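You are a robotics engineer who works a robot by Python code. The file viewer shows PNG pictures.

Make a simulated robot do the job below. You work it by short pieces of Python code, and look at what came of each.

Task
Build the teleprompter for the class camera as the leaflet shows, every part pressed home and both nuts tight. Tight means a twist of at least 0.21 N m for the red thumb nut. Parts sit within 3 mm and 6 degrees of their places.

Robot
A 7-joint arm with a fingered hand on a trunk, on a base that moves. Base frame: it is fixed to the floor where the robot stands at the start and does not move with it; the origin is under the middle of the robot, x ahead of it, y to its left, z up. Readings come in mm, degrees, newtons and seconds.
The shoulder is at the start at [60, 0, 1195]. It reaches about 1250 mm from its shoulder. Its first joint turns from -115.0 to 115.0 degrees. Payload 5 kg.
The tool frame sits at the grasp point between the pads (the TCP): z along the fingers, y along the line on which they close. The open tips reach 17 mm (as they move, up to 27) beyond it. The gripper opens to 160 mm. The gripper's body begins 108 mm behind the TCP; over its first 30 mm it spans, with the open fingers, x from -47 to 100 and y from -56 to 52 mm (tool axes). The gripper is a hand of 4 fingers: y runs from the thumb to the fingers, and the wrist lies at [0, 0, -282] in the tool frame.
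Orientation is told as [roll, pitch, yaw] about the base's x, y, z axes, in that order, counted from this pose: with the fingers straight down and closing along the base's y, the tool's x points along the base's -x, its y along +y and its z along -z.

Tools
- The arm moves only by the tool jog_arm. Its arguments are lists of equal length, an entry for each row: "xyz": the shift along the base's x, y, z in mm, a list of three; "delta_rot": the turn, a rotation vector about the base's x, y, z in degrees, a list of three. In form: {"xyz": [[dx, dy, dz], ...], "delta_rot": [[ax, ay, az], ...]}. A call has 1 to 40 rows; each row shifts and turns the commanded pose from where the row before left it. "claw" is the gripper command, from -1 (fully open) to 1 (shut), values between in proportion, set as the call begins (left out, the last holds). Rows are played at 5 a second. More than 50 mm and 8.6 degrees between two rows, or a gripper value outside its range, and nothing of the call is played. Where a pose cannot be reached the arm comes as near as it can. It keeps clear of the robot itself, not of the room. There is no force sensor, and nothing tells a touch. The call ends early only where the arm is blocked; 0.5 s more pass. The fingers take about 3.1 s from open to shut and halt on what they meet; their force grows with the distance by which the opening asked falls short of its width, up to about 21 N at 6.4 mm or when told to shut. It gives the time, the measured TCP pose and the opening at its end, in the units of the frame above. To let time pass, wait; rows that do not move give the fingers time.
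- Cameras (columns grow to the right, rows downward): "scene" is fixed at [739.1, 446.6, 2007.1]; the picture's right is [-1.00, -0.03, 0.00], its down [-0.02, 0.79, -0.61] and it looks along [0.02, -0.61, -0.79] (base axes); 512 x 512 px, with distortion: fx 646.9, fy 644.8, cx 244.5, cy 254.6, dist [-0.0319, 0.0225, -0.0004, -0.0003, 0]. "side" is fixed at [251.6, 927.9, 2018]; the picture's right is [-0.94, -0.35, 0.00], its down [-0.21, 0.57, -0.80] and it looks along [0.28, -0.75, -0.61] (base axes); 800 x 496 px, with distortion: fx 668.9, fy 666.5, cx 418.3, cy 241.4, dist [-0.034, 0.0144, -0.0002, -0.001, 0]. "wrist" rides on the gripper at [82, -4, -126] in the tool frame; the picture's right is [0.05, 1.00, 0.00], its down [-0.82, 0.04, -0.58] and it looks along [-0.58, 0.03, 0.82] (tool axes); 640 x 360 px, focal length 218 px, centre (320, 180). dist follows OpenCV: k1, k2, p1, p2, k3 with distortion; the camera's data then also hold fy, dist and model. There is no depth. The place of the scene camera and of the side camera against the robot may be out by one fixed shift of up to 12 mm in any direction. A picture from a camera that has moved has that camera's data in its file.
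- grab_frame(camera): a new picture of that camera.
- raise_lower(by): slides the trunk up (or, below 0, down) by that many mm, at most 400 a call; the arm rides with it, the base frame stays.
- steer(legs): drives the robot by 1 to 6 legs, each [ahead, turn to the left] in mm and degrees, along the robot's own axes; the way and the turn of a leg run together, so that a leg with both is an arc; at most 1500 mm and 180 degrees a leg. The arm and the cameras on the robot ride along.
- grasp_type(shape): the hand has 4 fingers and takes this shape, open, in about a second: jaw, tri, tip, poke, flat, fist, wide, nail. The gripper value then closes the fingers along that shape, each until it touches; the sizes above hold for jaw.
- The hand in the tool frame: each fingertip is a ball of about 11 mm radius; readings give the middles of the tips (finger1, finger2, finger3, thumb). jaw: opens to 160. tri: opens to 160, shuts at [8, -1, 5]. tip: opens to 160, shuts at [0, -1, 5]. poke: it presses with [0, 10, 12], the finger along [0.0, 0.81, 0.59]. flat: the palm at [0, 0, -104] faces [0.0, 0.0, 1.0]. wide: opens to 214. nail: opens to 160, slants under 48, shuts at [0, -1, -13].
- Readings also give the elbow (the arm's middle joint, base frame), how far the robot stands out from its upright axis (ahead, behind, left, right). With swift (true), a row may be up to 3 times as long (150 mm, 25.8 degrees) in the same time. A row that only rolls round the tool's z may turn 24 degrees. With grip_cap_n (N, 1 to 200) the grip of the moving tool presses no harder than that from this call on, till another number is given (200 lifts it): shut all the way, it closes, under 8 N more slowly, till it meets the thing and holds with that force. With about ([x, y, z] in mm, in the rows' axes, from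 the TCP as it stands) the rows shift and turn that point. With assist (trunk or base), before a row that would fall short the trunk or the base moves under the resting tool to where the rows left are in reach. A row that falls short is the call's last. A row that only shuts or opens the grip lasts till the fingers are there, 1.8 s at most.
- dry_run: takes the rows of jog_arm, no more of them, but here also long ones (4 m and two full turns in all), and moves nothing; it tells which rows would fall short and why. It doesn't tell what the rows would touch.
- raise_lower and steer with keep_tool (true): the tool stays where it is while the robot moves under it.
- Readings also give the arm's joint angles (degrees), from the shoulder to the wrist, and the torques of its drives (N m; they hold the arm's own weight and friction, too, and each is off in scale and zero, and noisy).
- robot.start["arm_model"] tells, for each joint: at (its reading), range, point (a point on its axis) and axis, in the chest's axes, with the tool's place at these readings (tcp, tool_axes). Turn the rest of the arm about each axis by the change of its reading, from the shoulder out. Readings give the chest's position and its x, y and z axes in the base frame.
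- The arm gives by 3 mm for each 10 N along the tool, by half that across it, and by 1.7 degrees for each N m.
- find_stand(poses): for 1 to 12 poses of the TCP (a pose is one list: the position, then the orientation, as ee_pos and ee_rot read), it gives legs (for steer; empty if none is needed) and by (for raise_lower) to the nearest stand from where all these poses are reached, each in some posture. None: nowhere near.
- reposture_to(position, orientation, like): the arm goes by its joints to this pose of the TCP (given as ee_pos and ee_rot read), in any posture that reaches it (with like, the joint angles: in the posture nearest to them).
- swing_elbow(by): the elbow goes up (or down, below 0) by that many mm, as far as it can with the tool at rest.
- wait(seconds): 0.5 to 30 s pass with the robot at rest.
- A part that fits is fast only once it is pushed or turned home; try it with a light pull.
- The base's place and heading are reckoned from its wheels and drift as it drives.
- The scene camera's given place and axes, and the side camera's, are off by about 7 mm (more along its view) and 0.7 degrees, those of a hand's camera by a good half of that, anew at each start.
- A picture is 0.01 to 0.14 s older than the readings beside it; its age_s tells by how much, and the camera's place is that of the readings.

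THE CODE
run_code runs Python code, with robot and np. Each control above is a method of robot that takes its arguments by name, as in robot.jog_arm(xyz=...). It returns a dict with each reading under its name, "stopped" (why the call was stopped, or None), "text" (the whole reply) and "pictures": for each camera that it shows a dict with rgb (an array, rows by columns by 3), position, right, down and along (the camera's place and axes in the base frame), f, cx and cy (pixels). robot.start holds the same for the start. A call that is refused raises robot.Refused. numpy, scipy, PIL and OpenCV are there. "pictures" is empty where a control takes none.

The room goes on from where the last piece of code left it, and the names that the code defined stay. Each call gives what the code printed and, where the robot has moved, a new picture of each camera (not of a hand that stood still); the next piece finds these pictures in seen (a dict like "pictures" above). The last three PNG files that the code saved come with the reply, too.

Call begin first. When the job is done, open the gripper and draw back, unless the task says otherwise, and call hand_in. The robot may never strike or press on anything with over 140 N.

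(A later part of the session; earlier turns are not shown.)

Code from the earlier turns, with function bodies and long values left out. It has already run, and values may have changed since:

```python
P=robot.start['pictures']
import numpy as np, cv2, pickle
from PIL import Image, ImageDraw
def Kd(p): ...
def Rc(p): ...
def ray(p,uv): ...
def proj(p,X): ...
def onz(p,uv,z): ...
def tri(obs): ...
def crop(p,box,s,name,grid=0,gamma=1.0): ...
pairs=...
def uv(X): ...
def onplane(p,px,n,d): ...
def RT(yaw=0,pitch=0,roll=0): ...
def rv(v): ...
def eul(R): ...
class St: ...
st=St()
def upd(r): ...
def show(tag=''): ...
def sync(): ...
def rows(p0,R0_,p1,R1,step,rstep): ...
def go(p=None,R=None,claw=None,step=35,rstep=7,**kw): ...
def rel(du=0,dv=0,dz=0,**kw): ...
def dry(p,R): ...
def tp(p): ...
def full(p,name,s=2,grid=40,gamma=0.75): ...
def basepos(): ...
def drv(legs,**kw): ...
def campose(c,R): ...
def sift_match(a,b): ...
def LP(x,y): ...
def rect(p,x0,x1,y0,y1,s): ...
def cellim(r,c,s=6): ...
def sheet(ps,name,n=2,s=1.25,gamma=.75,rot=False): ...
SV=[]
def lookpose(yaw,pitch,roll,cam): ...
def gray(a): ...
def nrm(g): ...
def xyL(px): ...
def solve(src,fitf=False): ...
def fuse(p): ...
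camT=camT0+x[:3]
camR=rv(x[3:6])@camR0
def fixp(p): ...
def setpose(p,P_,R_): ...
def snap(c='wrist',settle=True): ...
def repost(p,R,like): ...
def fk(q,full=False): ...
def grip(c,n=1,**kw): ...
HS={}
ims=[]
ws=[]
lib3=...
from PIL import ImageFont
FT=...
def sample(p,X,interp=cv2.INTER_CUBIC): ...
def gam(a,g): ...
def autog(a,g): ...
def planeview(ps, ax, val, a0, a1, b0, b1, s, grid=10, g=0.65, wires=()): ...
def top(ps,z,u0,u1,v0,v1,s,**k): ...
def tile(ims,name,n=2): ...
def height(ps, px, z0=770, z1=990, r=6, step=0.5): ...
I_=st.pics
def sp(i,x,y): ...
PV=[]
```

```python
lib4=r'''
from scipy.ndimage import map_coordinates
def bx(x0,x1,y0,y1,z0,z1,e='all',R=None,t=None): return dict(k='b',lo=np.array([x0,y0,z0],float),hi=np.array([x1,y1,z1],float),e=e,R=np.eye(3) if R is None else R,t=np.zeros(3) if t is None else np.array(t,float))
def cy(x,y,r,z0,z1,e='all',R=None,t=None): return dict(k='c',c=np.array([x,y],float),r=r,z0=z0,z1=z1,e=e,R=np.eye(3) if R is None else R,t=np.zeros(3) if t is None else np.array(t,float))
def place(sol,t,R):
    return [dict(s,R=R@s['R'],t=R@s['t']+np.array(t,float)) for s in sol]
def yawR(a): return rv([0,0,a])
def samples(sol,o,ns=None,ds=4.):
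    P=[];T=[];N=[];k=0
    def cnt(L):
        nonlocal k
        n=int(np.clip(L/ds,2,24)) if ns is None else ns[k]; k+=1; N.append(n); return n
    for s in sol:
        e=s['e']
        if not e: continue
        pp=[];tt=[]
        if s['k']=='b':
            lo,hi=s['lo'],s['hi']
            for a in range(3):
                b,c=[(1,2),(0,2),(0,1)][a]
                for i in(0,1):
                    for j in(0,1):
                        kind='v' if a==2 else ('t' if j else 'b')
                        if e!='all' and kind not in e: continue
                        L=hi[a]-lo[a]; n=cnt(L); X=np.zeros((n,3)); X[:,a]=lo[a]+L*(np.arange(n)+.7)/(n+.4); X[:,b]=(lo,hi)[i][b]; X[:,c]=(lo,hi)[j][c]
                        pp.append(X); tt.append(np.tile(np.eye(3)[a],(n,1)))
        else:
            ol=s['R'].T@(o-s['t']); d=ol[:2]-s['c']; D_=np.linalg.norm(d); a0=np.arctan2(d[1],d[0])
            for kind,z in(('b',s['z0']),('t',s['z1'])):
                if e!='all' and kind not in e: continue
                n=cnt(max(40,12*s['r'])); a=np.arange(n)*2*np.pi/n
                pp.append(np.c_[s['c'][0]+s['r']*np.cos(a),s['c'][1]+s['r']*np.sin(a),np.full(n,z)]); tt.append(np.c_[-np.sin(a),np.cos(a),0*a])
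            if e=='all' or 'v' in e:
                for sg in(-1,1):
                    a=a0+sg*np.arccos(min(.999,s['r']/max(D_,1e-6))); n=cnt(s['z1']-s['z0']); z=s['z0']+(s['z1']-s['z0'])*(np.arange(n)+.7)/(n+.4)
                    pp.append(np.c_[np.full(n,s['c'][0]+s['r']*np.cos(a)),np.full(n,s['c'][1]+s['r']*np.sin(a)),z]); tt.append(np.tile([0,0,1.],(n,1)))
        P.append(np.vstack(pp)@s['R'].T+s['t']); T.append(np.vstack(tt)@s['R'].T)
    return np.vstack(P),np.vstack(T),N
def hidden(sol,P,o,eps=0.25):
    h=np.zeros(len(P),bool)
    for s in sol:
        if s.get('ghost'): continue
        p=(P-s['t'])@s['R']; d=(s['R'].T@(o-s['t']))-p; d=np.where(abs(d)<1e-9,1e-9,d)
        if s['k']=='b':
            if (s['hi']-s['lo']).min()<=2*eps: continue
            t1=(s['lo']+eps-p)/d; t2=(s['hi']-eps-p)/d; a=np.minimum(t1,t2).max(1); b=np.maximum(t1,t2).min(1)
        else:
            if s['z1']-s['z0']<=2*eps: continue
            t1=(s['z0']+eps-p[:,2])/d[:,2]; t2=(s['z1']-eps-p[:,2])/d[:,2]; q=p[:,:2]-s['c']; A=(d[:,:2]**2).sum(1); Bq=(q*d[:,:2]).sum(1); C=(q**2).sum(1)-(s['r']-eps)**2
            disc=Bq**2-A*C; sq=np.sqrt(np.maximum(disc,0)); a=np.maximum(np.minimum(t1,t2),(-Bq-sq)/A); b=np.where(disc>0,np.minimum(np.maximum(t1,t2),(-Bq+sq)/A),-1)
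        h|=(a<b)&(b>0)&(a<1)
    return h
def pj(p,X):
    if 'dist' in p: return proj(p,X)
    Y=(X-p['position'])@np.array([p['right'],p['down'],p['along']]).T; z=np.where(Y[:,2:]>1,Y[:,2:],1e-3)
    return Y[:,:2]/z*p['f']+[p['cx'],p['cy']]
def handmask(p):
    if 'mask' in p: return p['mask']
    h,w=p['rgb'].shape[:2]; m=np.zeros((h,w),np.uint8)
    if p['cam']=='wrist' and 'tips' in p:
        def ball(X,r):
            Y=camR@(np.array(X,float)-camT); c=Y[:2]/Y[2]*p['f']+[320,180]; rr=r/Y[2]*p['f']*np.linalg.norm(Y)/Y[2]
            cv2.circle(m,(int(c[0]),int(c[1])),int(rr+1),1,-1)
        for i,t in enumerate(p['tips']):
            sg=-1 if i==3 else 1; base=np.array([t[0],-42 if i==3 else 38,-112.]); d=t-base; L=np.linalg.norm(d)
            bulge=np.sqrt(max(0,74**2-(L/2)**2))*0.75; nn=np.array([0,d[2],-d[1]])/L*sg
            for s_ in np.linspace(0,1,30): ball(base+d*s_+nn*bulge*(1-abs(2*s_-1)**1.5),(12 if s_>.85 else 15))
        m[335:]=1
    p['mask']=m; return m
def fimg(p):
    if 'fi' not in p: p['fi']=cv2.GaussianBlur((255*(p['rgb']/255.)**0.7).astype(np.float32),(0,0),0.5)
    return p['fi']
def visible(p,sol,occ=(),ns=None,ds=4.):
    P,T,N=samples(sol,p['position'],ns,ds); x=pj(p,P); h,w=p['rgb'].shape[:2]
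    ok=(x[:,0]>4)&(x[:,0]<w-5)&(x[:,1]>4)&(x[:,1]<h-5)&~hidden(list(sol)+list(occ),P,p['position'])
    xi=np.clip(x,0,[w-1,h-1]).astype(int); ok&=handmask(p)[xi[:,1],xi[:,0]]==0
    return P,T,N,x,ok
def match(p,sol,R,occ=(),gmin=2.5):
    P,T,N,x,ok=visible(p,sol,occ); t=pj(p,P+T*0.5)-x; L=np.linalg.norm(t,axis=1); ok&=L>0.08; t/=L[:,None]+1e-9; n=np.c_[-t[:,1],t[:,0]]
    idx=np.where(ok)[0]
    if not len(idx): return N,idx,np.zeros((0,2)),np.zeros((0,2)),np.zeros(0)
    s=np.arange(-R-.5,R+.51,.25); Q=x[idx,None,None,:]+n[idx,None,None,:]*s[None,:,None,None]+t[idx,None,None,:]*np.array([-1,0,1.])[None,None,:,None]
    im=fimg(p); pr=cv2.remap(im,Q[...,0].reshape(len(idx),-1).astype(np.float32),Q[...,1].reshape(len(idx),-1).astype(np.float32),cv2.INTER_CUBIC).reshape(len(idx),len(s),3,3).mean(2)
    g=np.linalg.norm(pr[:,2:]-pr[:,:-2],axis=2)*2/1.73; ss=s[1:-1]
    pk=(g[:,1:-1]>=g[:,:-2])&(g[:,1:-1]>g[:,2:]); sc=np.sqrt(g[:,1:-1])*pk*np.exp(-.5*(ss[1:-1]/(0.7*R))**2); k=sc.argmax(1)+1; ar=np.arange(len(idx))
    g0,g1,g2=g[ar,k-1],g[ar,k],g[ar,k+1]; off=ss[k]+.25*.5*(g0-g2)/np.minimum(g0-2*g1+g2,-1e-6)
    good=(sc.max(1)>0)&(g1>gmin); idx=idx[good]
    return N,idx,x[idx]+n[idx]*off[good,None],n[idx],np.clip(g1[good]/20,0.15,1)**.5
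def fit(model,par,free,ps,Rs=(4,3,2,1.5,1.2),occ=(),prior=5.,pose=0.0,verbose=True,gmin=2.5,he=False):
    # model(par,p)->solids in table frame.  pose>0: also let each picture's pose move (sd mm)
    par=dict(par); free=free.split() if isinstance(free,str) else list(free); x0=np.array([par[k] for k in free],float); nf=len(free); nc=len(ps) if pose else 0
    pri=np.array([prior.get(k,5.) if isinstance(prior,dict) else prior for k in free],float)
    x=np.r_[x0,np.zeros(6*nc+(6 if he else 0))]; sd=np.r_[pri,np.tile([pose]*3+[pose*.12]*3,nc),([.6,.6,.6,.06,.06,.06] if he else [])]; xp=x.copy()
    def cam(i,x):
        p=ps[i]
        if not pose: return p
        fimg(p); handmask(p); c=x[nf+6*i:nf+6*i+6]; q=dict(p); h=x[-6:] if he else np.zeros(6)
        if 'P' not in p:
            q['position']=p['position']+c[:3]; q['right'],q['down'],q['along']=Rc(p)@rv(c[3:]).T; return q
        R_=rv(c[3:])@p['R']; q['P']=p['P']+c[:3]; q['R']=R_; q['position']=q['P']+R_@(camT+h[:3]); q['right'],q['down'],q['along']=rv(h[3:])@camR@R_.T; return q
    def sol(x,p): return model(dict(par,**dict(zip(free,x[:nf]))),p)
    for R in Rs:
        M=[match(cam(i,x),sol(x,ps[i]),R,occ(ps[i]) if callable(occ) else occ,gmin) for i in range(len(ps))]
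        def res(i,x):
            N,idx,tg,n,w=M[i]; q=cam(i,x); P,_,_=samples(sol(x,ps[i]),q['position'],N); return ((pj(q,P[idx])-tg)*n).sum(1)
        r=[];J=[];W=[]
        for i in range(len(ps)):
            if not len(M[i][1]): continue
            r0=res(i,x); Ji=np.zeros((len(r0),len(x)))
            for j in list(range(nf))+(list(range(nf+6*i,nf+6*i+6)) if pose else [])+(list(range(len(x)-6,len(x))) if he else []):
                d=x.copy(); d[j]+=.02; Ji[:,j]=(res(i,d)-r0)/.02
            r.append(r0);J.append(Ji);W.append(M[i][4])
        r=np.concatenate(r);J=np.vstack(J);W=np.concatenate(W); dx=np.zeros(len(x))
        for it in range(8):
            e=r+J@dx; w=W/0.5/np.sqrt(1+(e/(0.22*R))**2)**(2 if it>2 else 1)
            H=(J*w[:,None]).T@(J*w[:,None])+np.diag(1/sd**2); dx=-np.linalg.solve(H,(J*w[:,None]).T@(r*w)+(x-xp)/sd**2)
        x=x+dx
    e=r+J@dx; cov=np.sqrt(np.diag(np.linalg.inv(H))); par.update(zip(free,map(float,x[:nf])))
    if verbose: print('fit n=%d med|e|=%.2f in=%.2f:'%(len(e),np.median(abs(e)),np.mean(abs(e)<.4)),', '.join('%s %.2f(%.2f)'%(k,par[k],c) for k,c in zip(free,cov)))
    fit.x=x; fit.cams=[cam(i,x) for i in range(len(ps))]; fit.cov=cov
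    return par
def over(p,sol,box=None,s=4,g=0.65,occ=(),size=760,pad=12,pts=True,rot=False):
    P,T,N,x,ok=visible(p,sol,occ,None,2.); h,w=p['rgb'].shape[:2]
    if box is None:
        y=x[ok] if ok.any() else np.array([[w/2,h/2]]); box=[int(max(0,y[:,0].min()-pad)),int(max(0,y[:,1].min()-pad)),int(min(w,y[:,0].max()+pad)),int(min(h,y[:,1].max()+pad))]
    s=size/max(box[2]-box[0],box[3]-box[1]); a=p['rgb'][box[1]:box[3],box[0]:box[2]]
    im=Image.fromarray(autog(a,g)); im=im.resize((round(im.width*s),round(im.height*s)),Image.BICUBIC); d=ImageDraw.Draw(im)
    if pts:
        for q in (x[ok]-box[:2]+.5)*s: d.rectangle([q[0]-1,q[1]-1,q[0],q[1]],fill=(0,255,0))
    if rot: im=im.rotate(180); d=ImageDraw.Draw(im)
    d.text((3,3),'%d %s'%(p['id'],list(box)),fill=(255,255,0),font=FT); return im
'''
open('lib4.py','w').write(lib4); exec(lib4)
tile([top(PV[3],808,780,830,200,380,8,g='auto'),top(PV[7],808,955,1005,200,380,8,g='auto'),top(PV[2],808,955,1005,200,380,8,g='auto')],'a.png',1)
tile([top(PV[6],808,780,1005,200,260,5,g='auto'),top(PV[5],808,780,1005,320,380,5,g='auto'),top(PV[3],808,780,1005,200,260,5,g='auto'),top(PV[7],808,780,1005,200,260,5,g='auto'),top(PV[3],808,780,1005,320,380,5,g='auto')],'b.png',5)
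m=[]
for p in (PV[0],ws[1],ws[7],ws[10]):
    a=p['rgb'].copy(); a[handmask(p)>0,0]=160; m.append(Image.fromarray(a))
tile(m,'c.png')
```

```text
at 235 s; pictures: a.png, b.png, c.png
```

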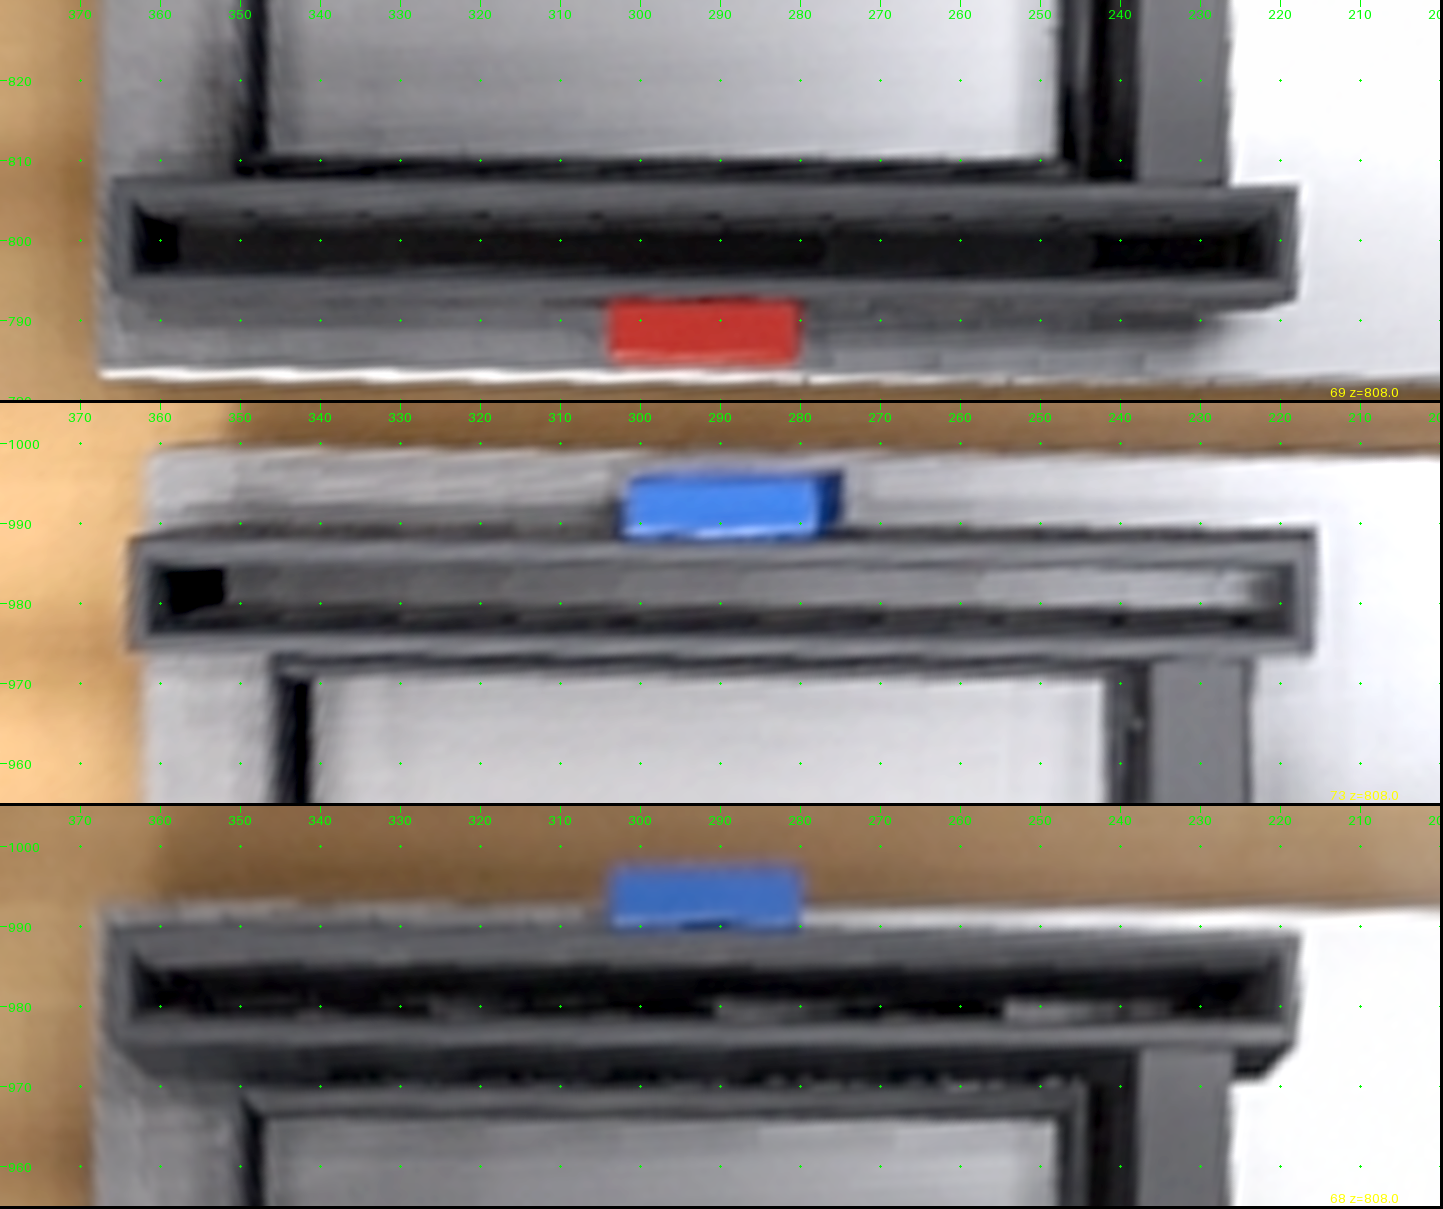

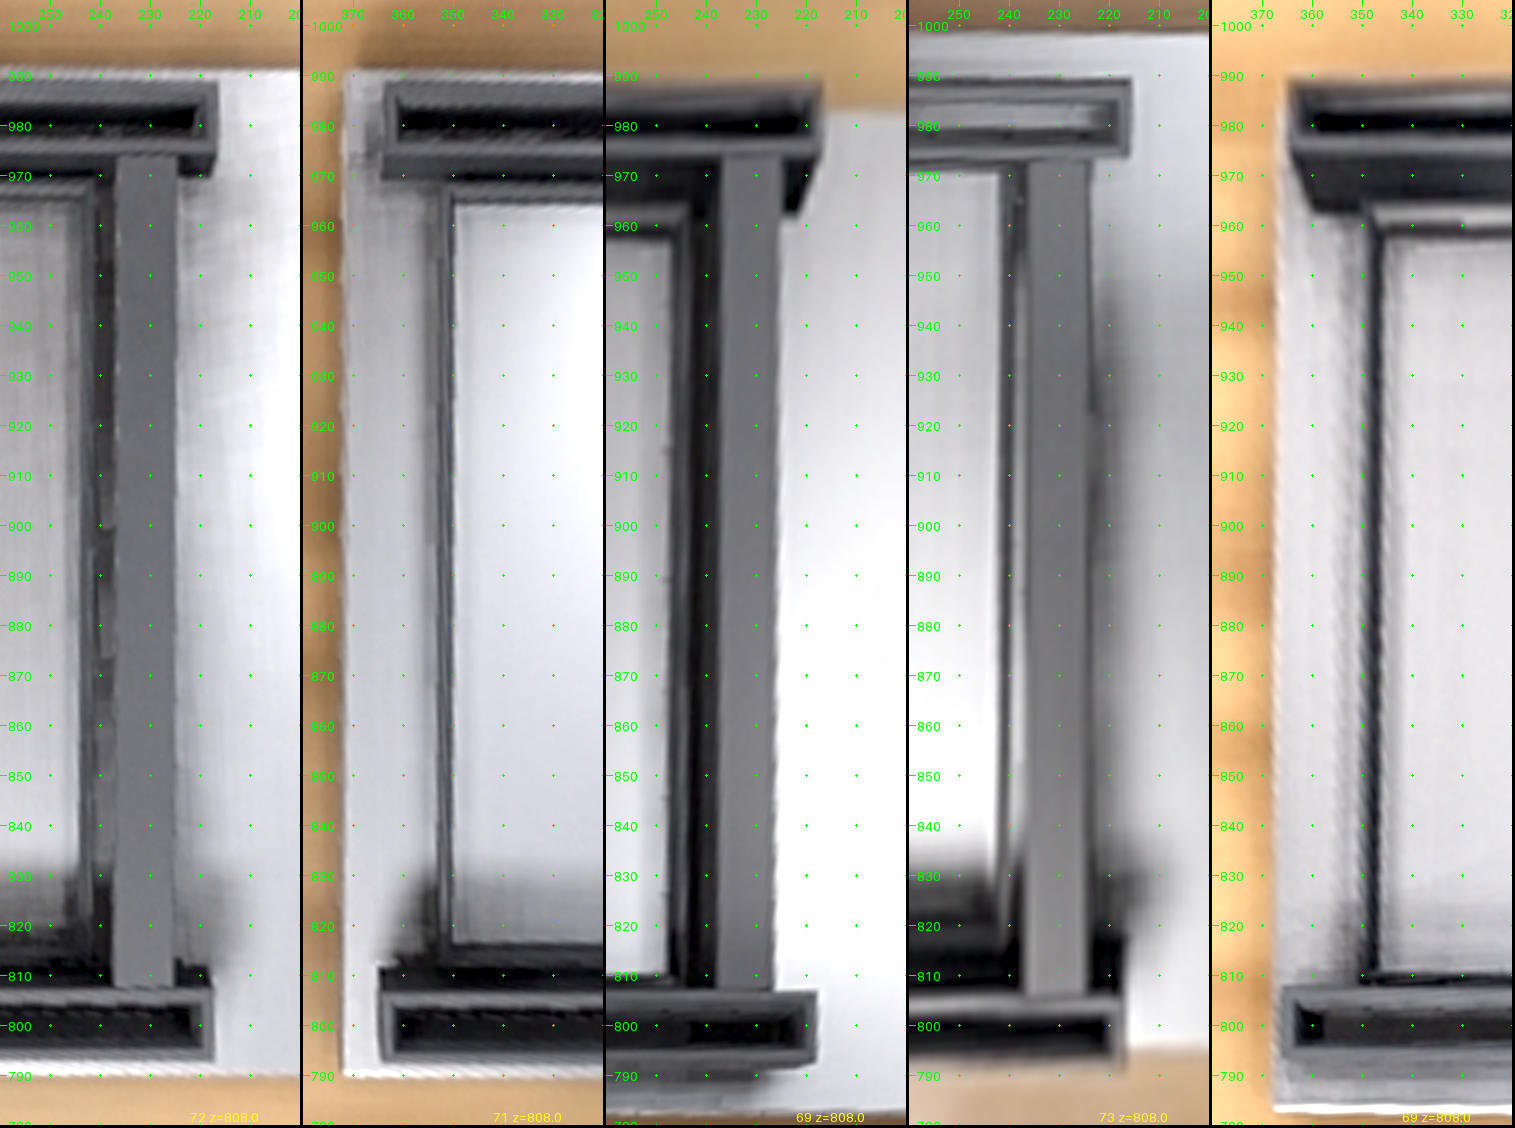

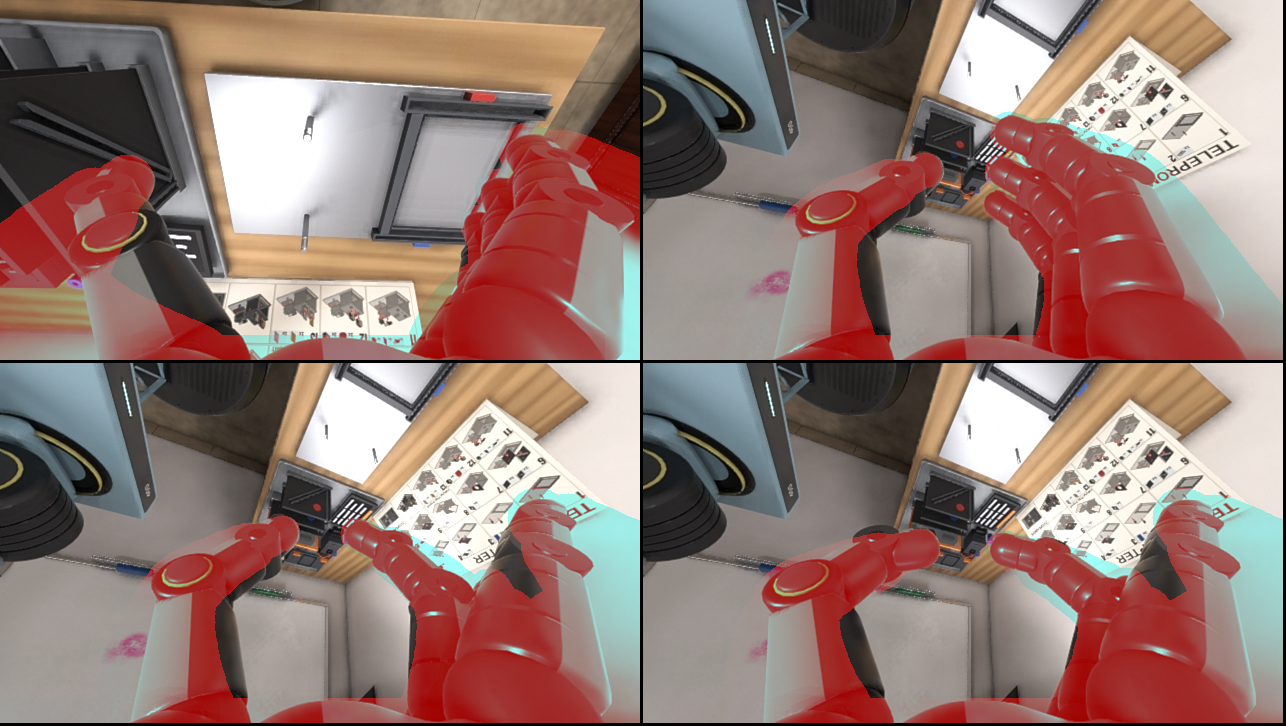

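```python
src=open('lib4.py').read().replace("for s_ in np.linspace(0,1,30): ball(base+d*s_+nn*bulge*(1-abs(2*s_-1)**1.5),(12 if s_>.85 else 15))","for s_ in np.linspace(0,1,30):\n                for bb in (0.85*bulge if L<128 else .3*bulge,0.45*bulge): ball(base+d*s_+nn*bb*(1-abs(2*s_-1)**1.5),(12 if s_>.85 else 15))")
open('lib4.py','w').write(src); exec(src)
for p in st.pics: p.pop('mask',None)
def mbase(a,p=None):
    s=[bx(-a['pw'],a['pw'],a['p0'],a['p1'],-10,0,'t')]
    for sg in(-1,1):
        c=sg*a['ru']; s.append(bx(c-a['rw'],c+a['rw'],-a['rl'],a['rl'],0,a['rh']))
        s.append(cy(sg*a['su'],a['sv'],a['sr'],0,a['sh']))
        c=sg*(a['ru']+a['rw']+4); s.append(bx(c-4,c+4,-12,12,0,a['th'],'tv'))
    s.append(bx(-a['ru']+a['rw'],a['ru']-a['rw'],a['c0'],a['c1'],0,a['ch'],'t'))
    s.append(dict(bx(-a['fw'],a['fw'],a['f0'],a['f1'],0,.1,'b'),ghost=1))
    s+= [bx(-83,83,a['f1'],a['f1']+2.5,0,5,''),bx(-83,83,a['f0']-2.5,a['f0'],0,5,''),bx(-a['fw']-2.5,-a['fw'],a['f0'],a['f1'],0,5,''),bx(a['fw'],a['fw']+2.5,a['f0'],a['f1'],0,5,'')]
    return place(s,[a['u'],a['v'],a['z']],yawR(a['yaw']))
base=dict(u=891,v=291,z=794,yaw=0.2,pw=107,p0=-277,p1=82,ru=91,rw=7,rl=74,rh=14,su=68.5,sv=-170,sr=3.5,sh=62,th=14,c0=-66,c1=-54,ch=12,fw=79,f0=-46,f1=58)
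bp=PV+SV[:2]+[SV[7]]
base=fit(mbase,base,list(base),bp,Rs=(4,3,2),pose=0.5)
base=fit(mbase,base,list(base),bp,Rs=(2,1.5,1.2,1.2),pose=0.45,he=True)
print(fit.x[len(base):].reshape(-1,6), fit.cov[-6:])
tile([over(fit.cams[i],mbase(base),g=0.8) for i in(0,3,5,7)],'a.png')
```

```text
fit n=4783 med|e|=0.16 in=0.81: u 890.70(0.16), v 291.00(0.18), z 794.90(0.31), yaw -0.28(0.02), pw 106.91(0.12), p0 -276.42(0.29), p1 81.05(0.12), ru 90.85(0.09), rw 7.24(0.02), rl 74.11(0.09), rh 13.43(0.09), su 67.88(0.08), sv -169.83(0.18), sr 3.74(0.02), sh 61.99(0.16), th 13.13(0.14), c0 -65.92(0.09), c1 -53.98(0.08), ch 13.12(0.12), fw 78.45(0.09), f0 -46.62(0.09), f1 58.61(0.10)
fit n=4758 med|e|=0.15 in=0.82: u 890.27(0.17), v 291.11(0.19), z 794.39(0.62), yaw -0.27(0.05), pw 107.07(0.13), p0 -276.88(0.31), p1 81.28(0.13), ru 91.04(0.10), rw 7.25(0.03), rl 74.28(0.10), rh 13.42(0.11), su 68.04(0.08), sv -170.19(0.19), sr 3.76(0.03), sh 61.91(0.19), th 13.20(0.16), c0 -66.05(0.10), c1 -54.10(0.09), ch 13.12(0.13), fw 78.60(0.10), f0 -46.68(0.10), f1 58.73(0.11)
[[ 0.07 -0.63 -0.33 -0.02 -0.01  0.05]
 [ 0.01  0.27  0.47  0.05  0.    0.01]
 [-0.41 -0.69 -0.02 -0.03 -0.   -0.04]
 [-0.08  0.24  0.46 -0.02 -0.01  0.02]
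 [-0.04  0.23 -0.75 -0.    0.01  0.05]
 [ 0.57  0.44 -0.12  0.02 -0.04 -0.02]
 [-0.21 -0.55  0.43 -0.03 -0.   -0.  ]
 [-0.18  0.13  0.07  0.   -0.01 -0.02]
 [ 0.26  0.23 -0.14  0.01 -0.01  0.  ]
 [ 0.06  0.2   0.27  0.01  0.01 -0.01]
 [ 0.04  0.12 -0.01  0.01  0.    0.  ]
 [-0.08  0.01 -0.31 -0.03 -0.01 -0.03]
 [ 0.74 -0.45  0.06 -0.01 -0.    0.01]] [0.21 0.19 0.57 0.03 0.03 0.04]
at 235 s; pictures: a.png
```

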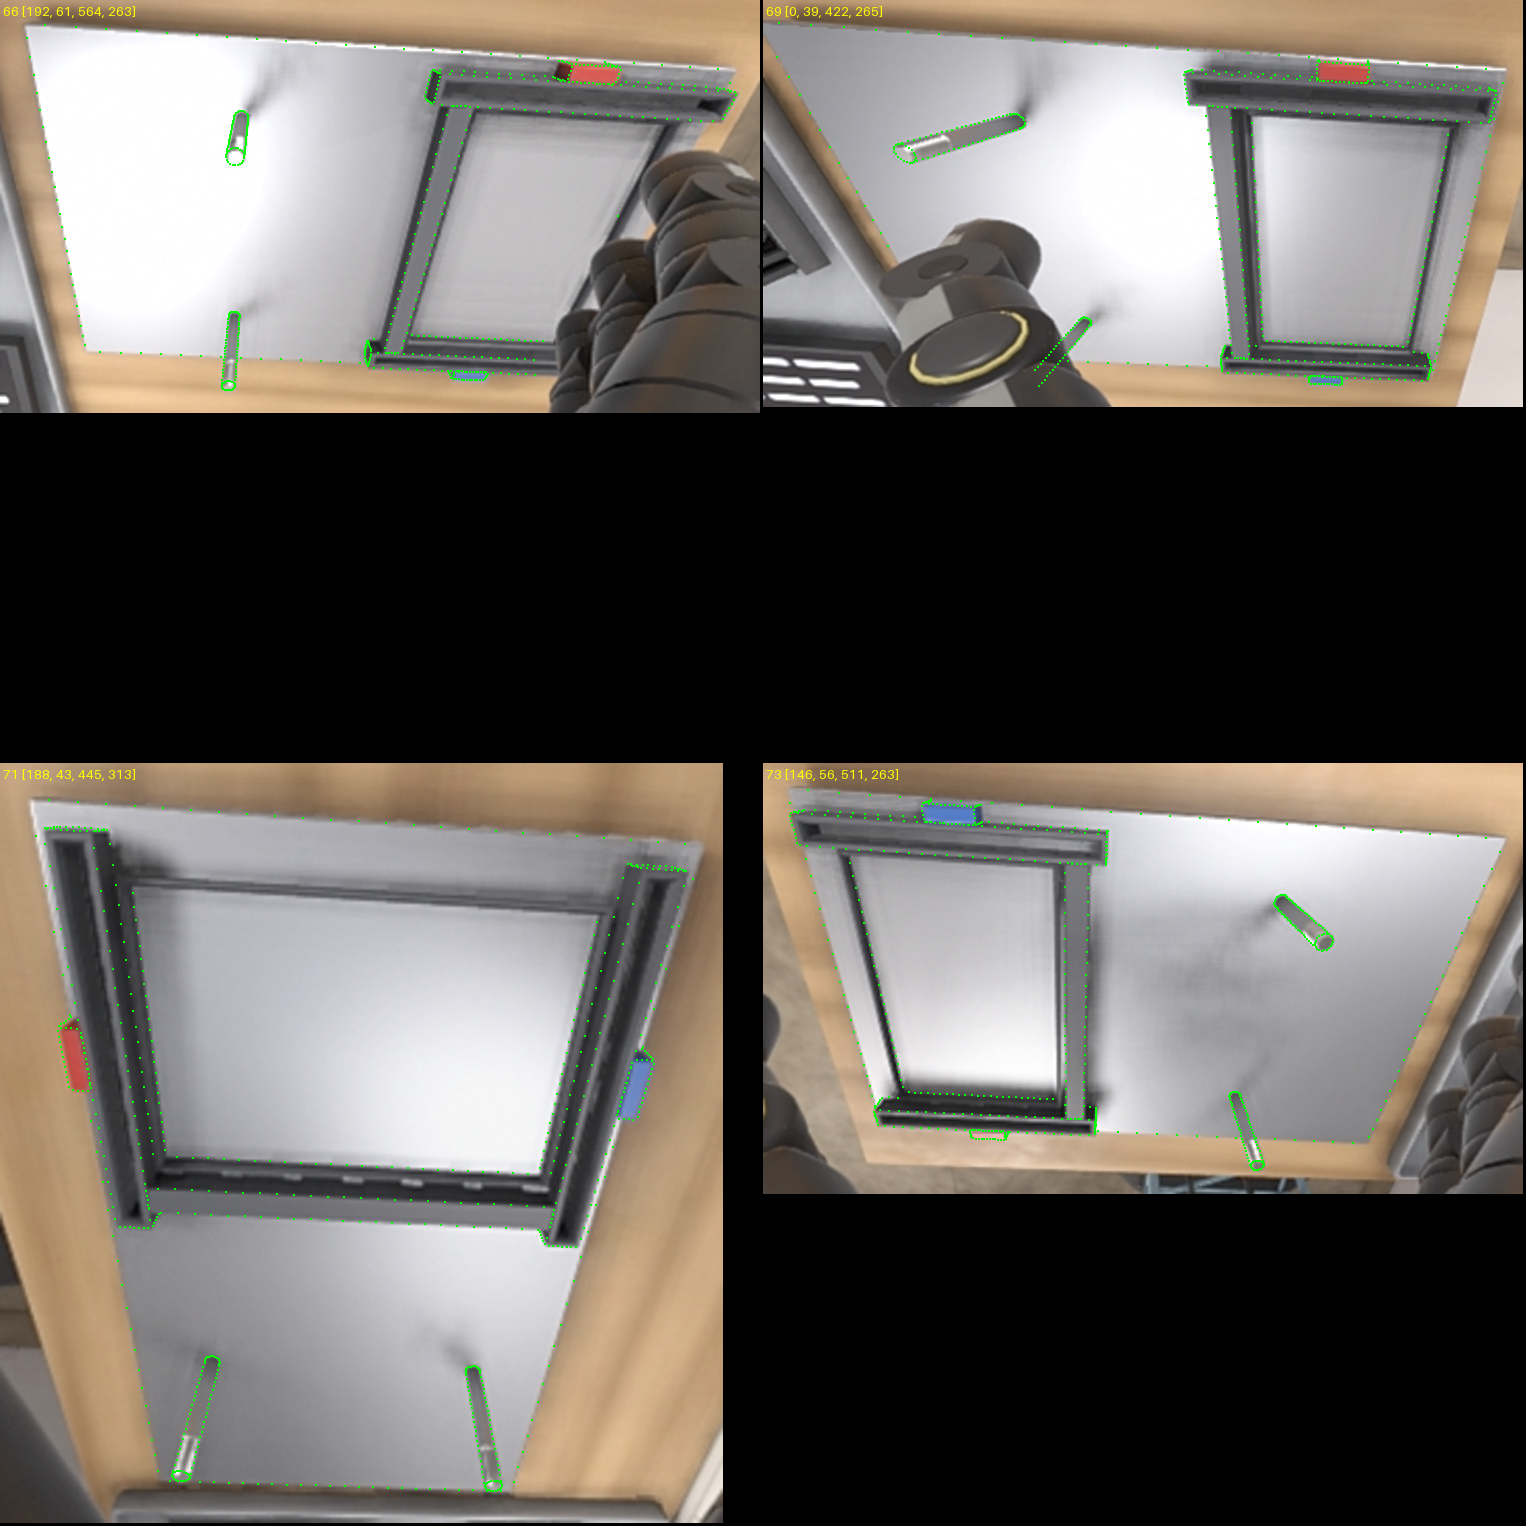

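```python
camT=camT+np.array([0.6,-0.37,0])
for p,c in zip(bp,fit.cams): p['P'],p['R']=c['P'],c['R']
for p in st.pics[4:]:
    if p['cam']=='wrist': setpose(p,p['P'],p['R'])
base=fit(mbase,base,list(base),bp,Rs=(1.5,1.2))
def BP(x,y,z): return np.array([base['u'],base['v'],base['z']])+yawR(base['yaw'])@np.array([x,y,z],float)
print(BP(-68,-170.2,62),BP(68,-170.2,62))
S0=tp(P['scene']); D0=tp(P['side']); S0.update(id=-1,cam='scene'); D0.update(id=-2,cam='side')
K3=[(BP(-107,81.2,0),(176,481),(298,391.5)),(BP(-107,-277,0),(253,329),(403,314.5)),(BP(107,-277,0),(166,296),(348,280)),(BP(107,81.2,0),(78,437),(243,349)),
(BP(68,-170.2,62),(154.5,324.5),(326.5,287)),(BP(-68,-170.2,62),(214.5,347.5),(362.5,309.5)),((1270.5,-99,1047),(65,148),(305,156)),((1111.7,318.3,789),(45,393),(234,319)),((1119.7,-99.3,786.9),(142,245),(348,247)),
((793.4,-420.1,796.5),(315.2,190.5),(496.3,237)),((1089.9,-343.6,821),(196.7,170),(408,206)),((1088,-234.5,822.5),(177.3,199),(384.3,220)),((944.5,-469.9,800.5),(268.4,160.3),(468.4,210.7)),((1081.6,-465.2,801),(221.2,146.4),(435.4,195.7))]
for p,k in((S0,1),(D0,2)):
    K,d=Kd(p); X=np.array([x[0] for x in K3],float); x2=np.array([x[k] for x in K3],float)
    rvv=cv2.Rodrigues(Rc(p))[0]; tv=(-Rc(p)@p['position']).reshape(3,1)
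    ok,rvv,tv=cv2.solvePnP(X,x2,K,d,rvv,tv,True); R_=cv2.Rodrigues(rvv)[0]; old=p['position']
    p['position']=-R_.T@tv.ravel(); p['right'],p['down'],p['along']=R_; print(old,p['position'],np.linalg.norm(proj(p,X)-x2,axis=1))
for k,(a,b) in dict(pairs,mk1=((292,88),(500,159)),mk2=((341,99),(534,170)),trayend=((271,89),(482,159)),bl1=((365,110),(552,181)),red1=((206,251),(381,243)),red2=((266.5,270.5),(419.5,264))).items(): print(k,*tri([(S0,a),(D0,b)]))
for px in [(556,218),(420,158),(163,303),(306,419)]: print(px,onz(D0,px,785))
print('wall',[onz(S0,px,0) for px in [(345,303),(425,330),(495,355)]])
X=onplane(D0,(107,79),np.array([1.,0,0]),1330); print('shelf',X,onz(D0,(162,109),X[2]),onz(D0,(440,0),X[2]))
```

```text
fit n=4758 med|e|=0.17 in=0.81: u 890.37(0.02), v 291.05(0.05), z 794.61(0.07), yaw -0.27(0.01), pw 107.00(0.05), p0 -276.71(0.10), p1 81.21(0.10), ru 90.95(0.03), rw 7.25(0.03), rl 74.23(0.06), rh 13.48(0.10), su 67.99(0.04), sv -170.02(0.07), sr 3.73(0.03), sh 62.07(0.17), th 13.22(0.16), c0 -65.94(0.07), c1 -54.03(0.07), ch 13.07(0.11), fw 78.61(0.05), f0 -46.68(0.09), f1 58.77(0.08)
[821.55 121.17 856.61] [957.55 120.52 856.61]
[ 517.98  690.95 2007.1 ] [ 508.74  674.26 2003.44] [0.44 0.17 0.85 0.85 0.48 0.99 1.31 0.58 0.77 1.05 0.64 0.98 0.18 0.99]
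[-114.32  954.58 2018.  ] [-137.12  942.51 2011.47] [0.67 1.21 0.68 0.77 0.47 0.95 1.04 0.72 1.36 0.95 0.32 1.1  0.27 0.77]
table FL [772.04 385.81 703.64] [9.9 9.9]
table FR [ 733.76 -660.15  766.01] [0.63 0.63]
table BR [1338.24 -673.87  759.56] [2.35 2.35]
plate FL [785.79 372.19 789.66] [0.4 0.4]
plate FR [784.61   7.88 782.02] [0.15 0.15]
plate BR [995.73  10.11 789.81] [0.86 0.86]
plate BL [997.94 373.43 794.36] [0.17 0.17]
leaf TR [1268.34 -100.07 1045.52] [0.37 0.37]
leaf BL [1112.27  319.67  788.9 ] [0.37 0.37]
leaf BR [1121.6  -103.4   779.51] [1.03 1.03]
studB [957.8  119.51 857.05] [0.19 0.19]
studF [821.35 119.52 858.12] [0.2 0.2]
orangeTL [ 936.59 -181.31  937.61] [0.91 0.91]
orangeTR [ 765.2  -189.88  931.24] [2.62 2.62]
mk1 [ 946.02 -630.09  919.96] [1.07 1.07]
mk2 [ 810.09 -621.53  934.33] [1.25 1.25]
trayend [ 996.88 -604.71  915.42] [2.4 2.4]
bl1 [ 745.03 -625.26  917.84] [1.67 1.67]
red1 [916.98 -49.64 925.78] [0.79 0.79]
red2 [783.02 -56.74 919.05] [0.15 0.15]
(556, 218) [ 720.61 -636.67  785.  ]
(420, 158) [1309.16 -644.51  785.  ]
(163, 303) [1320.    409.41  785.  ]
(306, 419) [716.73 407.88 785.  ]
wall [array([ 694.19, -654.5 ,    0.  ]), array([ 395.15, -658.18,    0.  ]), array([ 145.38, -655.72,    0.  ])]
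shelf [1330.    366.5  1425.29] [1091.66  370.26 1425.29] [1111.41 -526.29 1425.29]
at 235 s; pictures: none, as the robot has not moved
```

```python
def yawto(y,pitch=0,roll=0,p=None):
    # turn about the vertical to yaw y (unwrapped), keeping track of the winding
    y0=st.yaw; n=int(np.ceil(abs(y-y0)/150+1e-9)) or 1; p0=st.cp.copy(); p=p0 if p is None else np.array(p,float)
    for i in range(1,n+1): go(p0+(p-p0)*i/n,RT(y0+(y-y0)*i/n,pitch,roll))
    st.yaw=y
st.yaw=-180
def view(cam,yaw,pitch=5,roll=0):
    yawto(yaw,pitch,roll,campose(cam,RT(yaw,pitch,roll))); w=snap(); print(w['id'],end=' '); show(); return w
rel(dz=120); TV=[]
yawto(-180,5,0,[900,-345,1030])
for c in[(880,-345,1030),(1010,-345,1030),(1150,-345,1030)]: TV.append(view(c,-180))
go([950,-345,1010]); yawto(-90,5)
for c in[(1040,-245,1025),(920,-245,1025),(800,-245,1025),(800,-400,1020),(920,-400,1020),(1040,-400,1020)]: TV.append(view(c,-90))
go([950,-350,1010]); yawto(0,5)
for c in[(980,-360,1030),(860,-360,1030),(730,-360,1030)]: TV.append(view(c,0))
rel(dz=90)
sheet(TV[:6],'a.png');sheet(TV[6:],'b.png')
```

```text
75  p [ 808.7 -350.8  898.8] ypr [179.9   5.    0.1] err [1.24 0.23 0.04] gap 213.6 q [ 10.2  24.  -29.3 125.9  28.2  31.9  28.5] tq [ -1.54 -26.31  -4.55 -10.6   -0.52   0.52  -0.19]
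76  p [ 938.78 -351.09  900.7 ] ypr [179.9   5.    0.2] err [ 1.32 -0.06  1.94] gap 213.6 q [  6.4  33.1 -28.3 109.8  28.1  39.4  37.6] tq [ -0.7  -33.82  -5.02 -11.46  -0.35   0.37  -0.31]
77  p [1080.09 -350.62  899.9 ] ypr [-179.9    5.     0.1] err [2.63 0.41 1.14] gap 213.6 q [  4.4  44.5 -28.2  88.6  28.6  49.5  46.2] tq [ -1.35 -41.07  -6.19 -12.71  -0.39   0.31  -0.23]
78  p [1046.6  -318.96  897.1 ] ypr [-90.1   4.9   0. ] err [ 0.56 -1.43  3.34] gap 213.6 q [ 15.5  41.  -10.7  90.7  14.6  51.7 -33.6] tq [ -1.52 -41.08  -2.76 -13.23  -0.26   0.52  -0.29]
79  p [ 925.63 -318.01  895.1 ] ypr [-90.    4.8  -0.1] err [-0.4  -0.47  1.34] gap 213.6 q [ 18.2  31.5 -11.4 109.   15.   43.3 -39.8] tq [ -2.03 -33.79  -2.53 -12.22  -0.4    0.7   -0.25]
80  p [ 806.14 -318.83  895.4 ] ypr [-90.1   4.9   0. ] err [ 0.11 -1.3   1.64] gap 213.6 q [ 23.3  23.2 -11.7 124.2  14.5  36.7 -46.7] tq [ -2.21 -27.37  -1.55 -10.67  -0.39   0.72  -0.23]
81  p [ 806.45 -473.37  890.2 ] ypr [-89.9   5.1   0.1] err [ 0.42 -0.83  1.44] gap 213.6 q [ 34.6  32.  -13.5 109.4  15.2  44.1 -58.4] tq [ -1.68 -34.29  -2.97 -11.69  -0.49   0.73  -0.2 ]
82  p [ 927.03 -470.16  892.5 ] ypr [-90.    5.1   0.1] err [1.   2.37 3.74] gap 213.6 q [ 29.5  39.3 -12.2  94.8  15.   50.7 -49.8] tq [ -1.74 -39.2   -2.61 -12.62  -0.32   0.77  -0.26]
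83  p [1046.46 -472.39  889.8 ] ypr [-90.1   4.9   0. ] err [0.43 0.15 1.04] gap 213.6 q [ 25.5  49.  -12.5  75.9  15.7  59.7 -43.1] tq [ -1.2  -44.99  -2.68 -13.75  -0.32   0.56  -0.24]
84  p [1054.23 -350.93  899.7 ] ypr [-0.2  5.1 -0. ] err [1.69 3.04 0.94] gap 213.6 q [  24.6   43.6    3.    84.2   -4.6   57.1 -110.1] tq [ -1.87 -42.28   0.05 -13.34  -0.39   0.8   -0.18]
85  p [ 931.99 -352.97  900.9 ] ypr [-0.2  5.2  0.2] err [-0.55  1.    2.14] gap 213.6 q [  29.2   33.5    3.1  103.4   -5.3   47.9 -113.3] tq [ -1.88 -35.39   0.38 -12.57  -0.44   0.99  -0.23]
86  p [ 801.13 -353.96  901.2 ] ypr [-0.1  5.   0.1] err [-1.4   0.    2.44] gap 213.6 q [  34.3   24.2    1.2  120.6   -5.    39.7 -119.6] tq [ -1.84 -29.52  -0.19 -11.21  -0.55   0.92  -0.21]
at 272 s; pictures: scene, wrist, side, a.png, b.png
```

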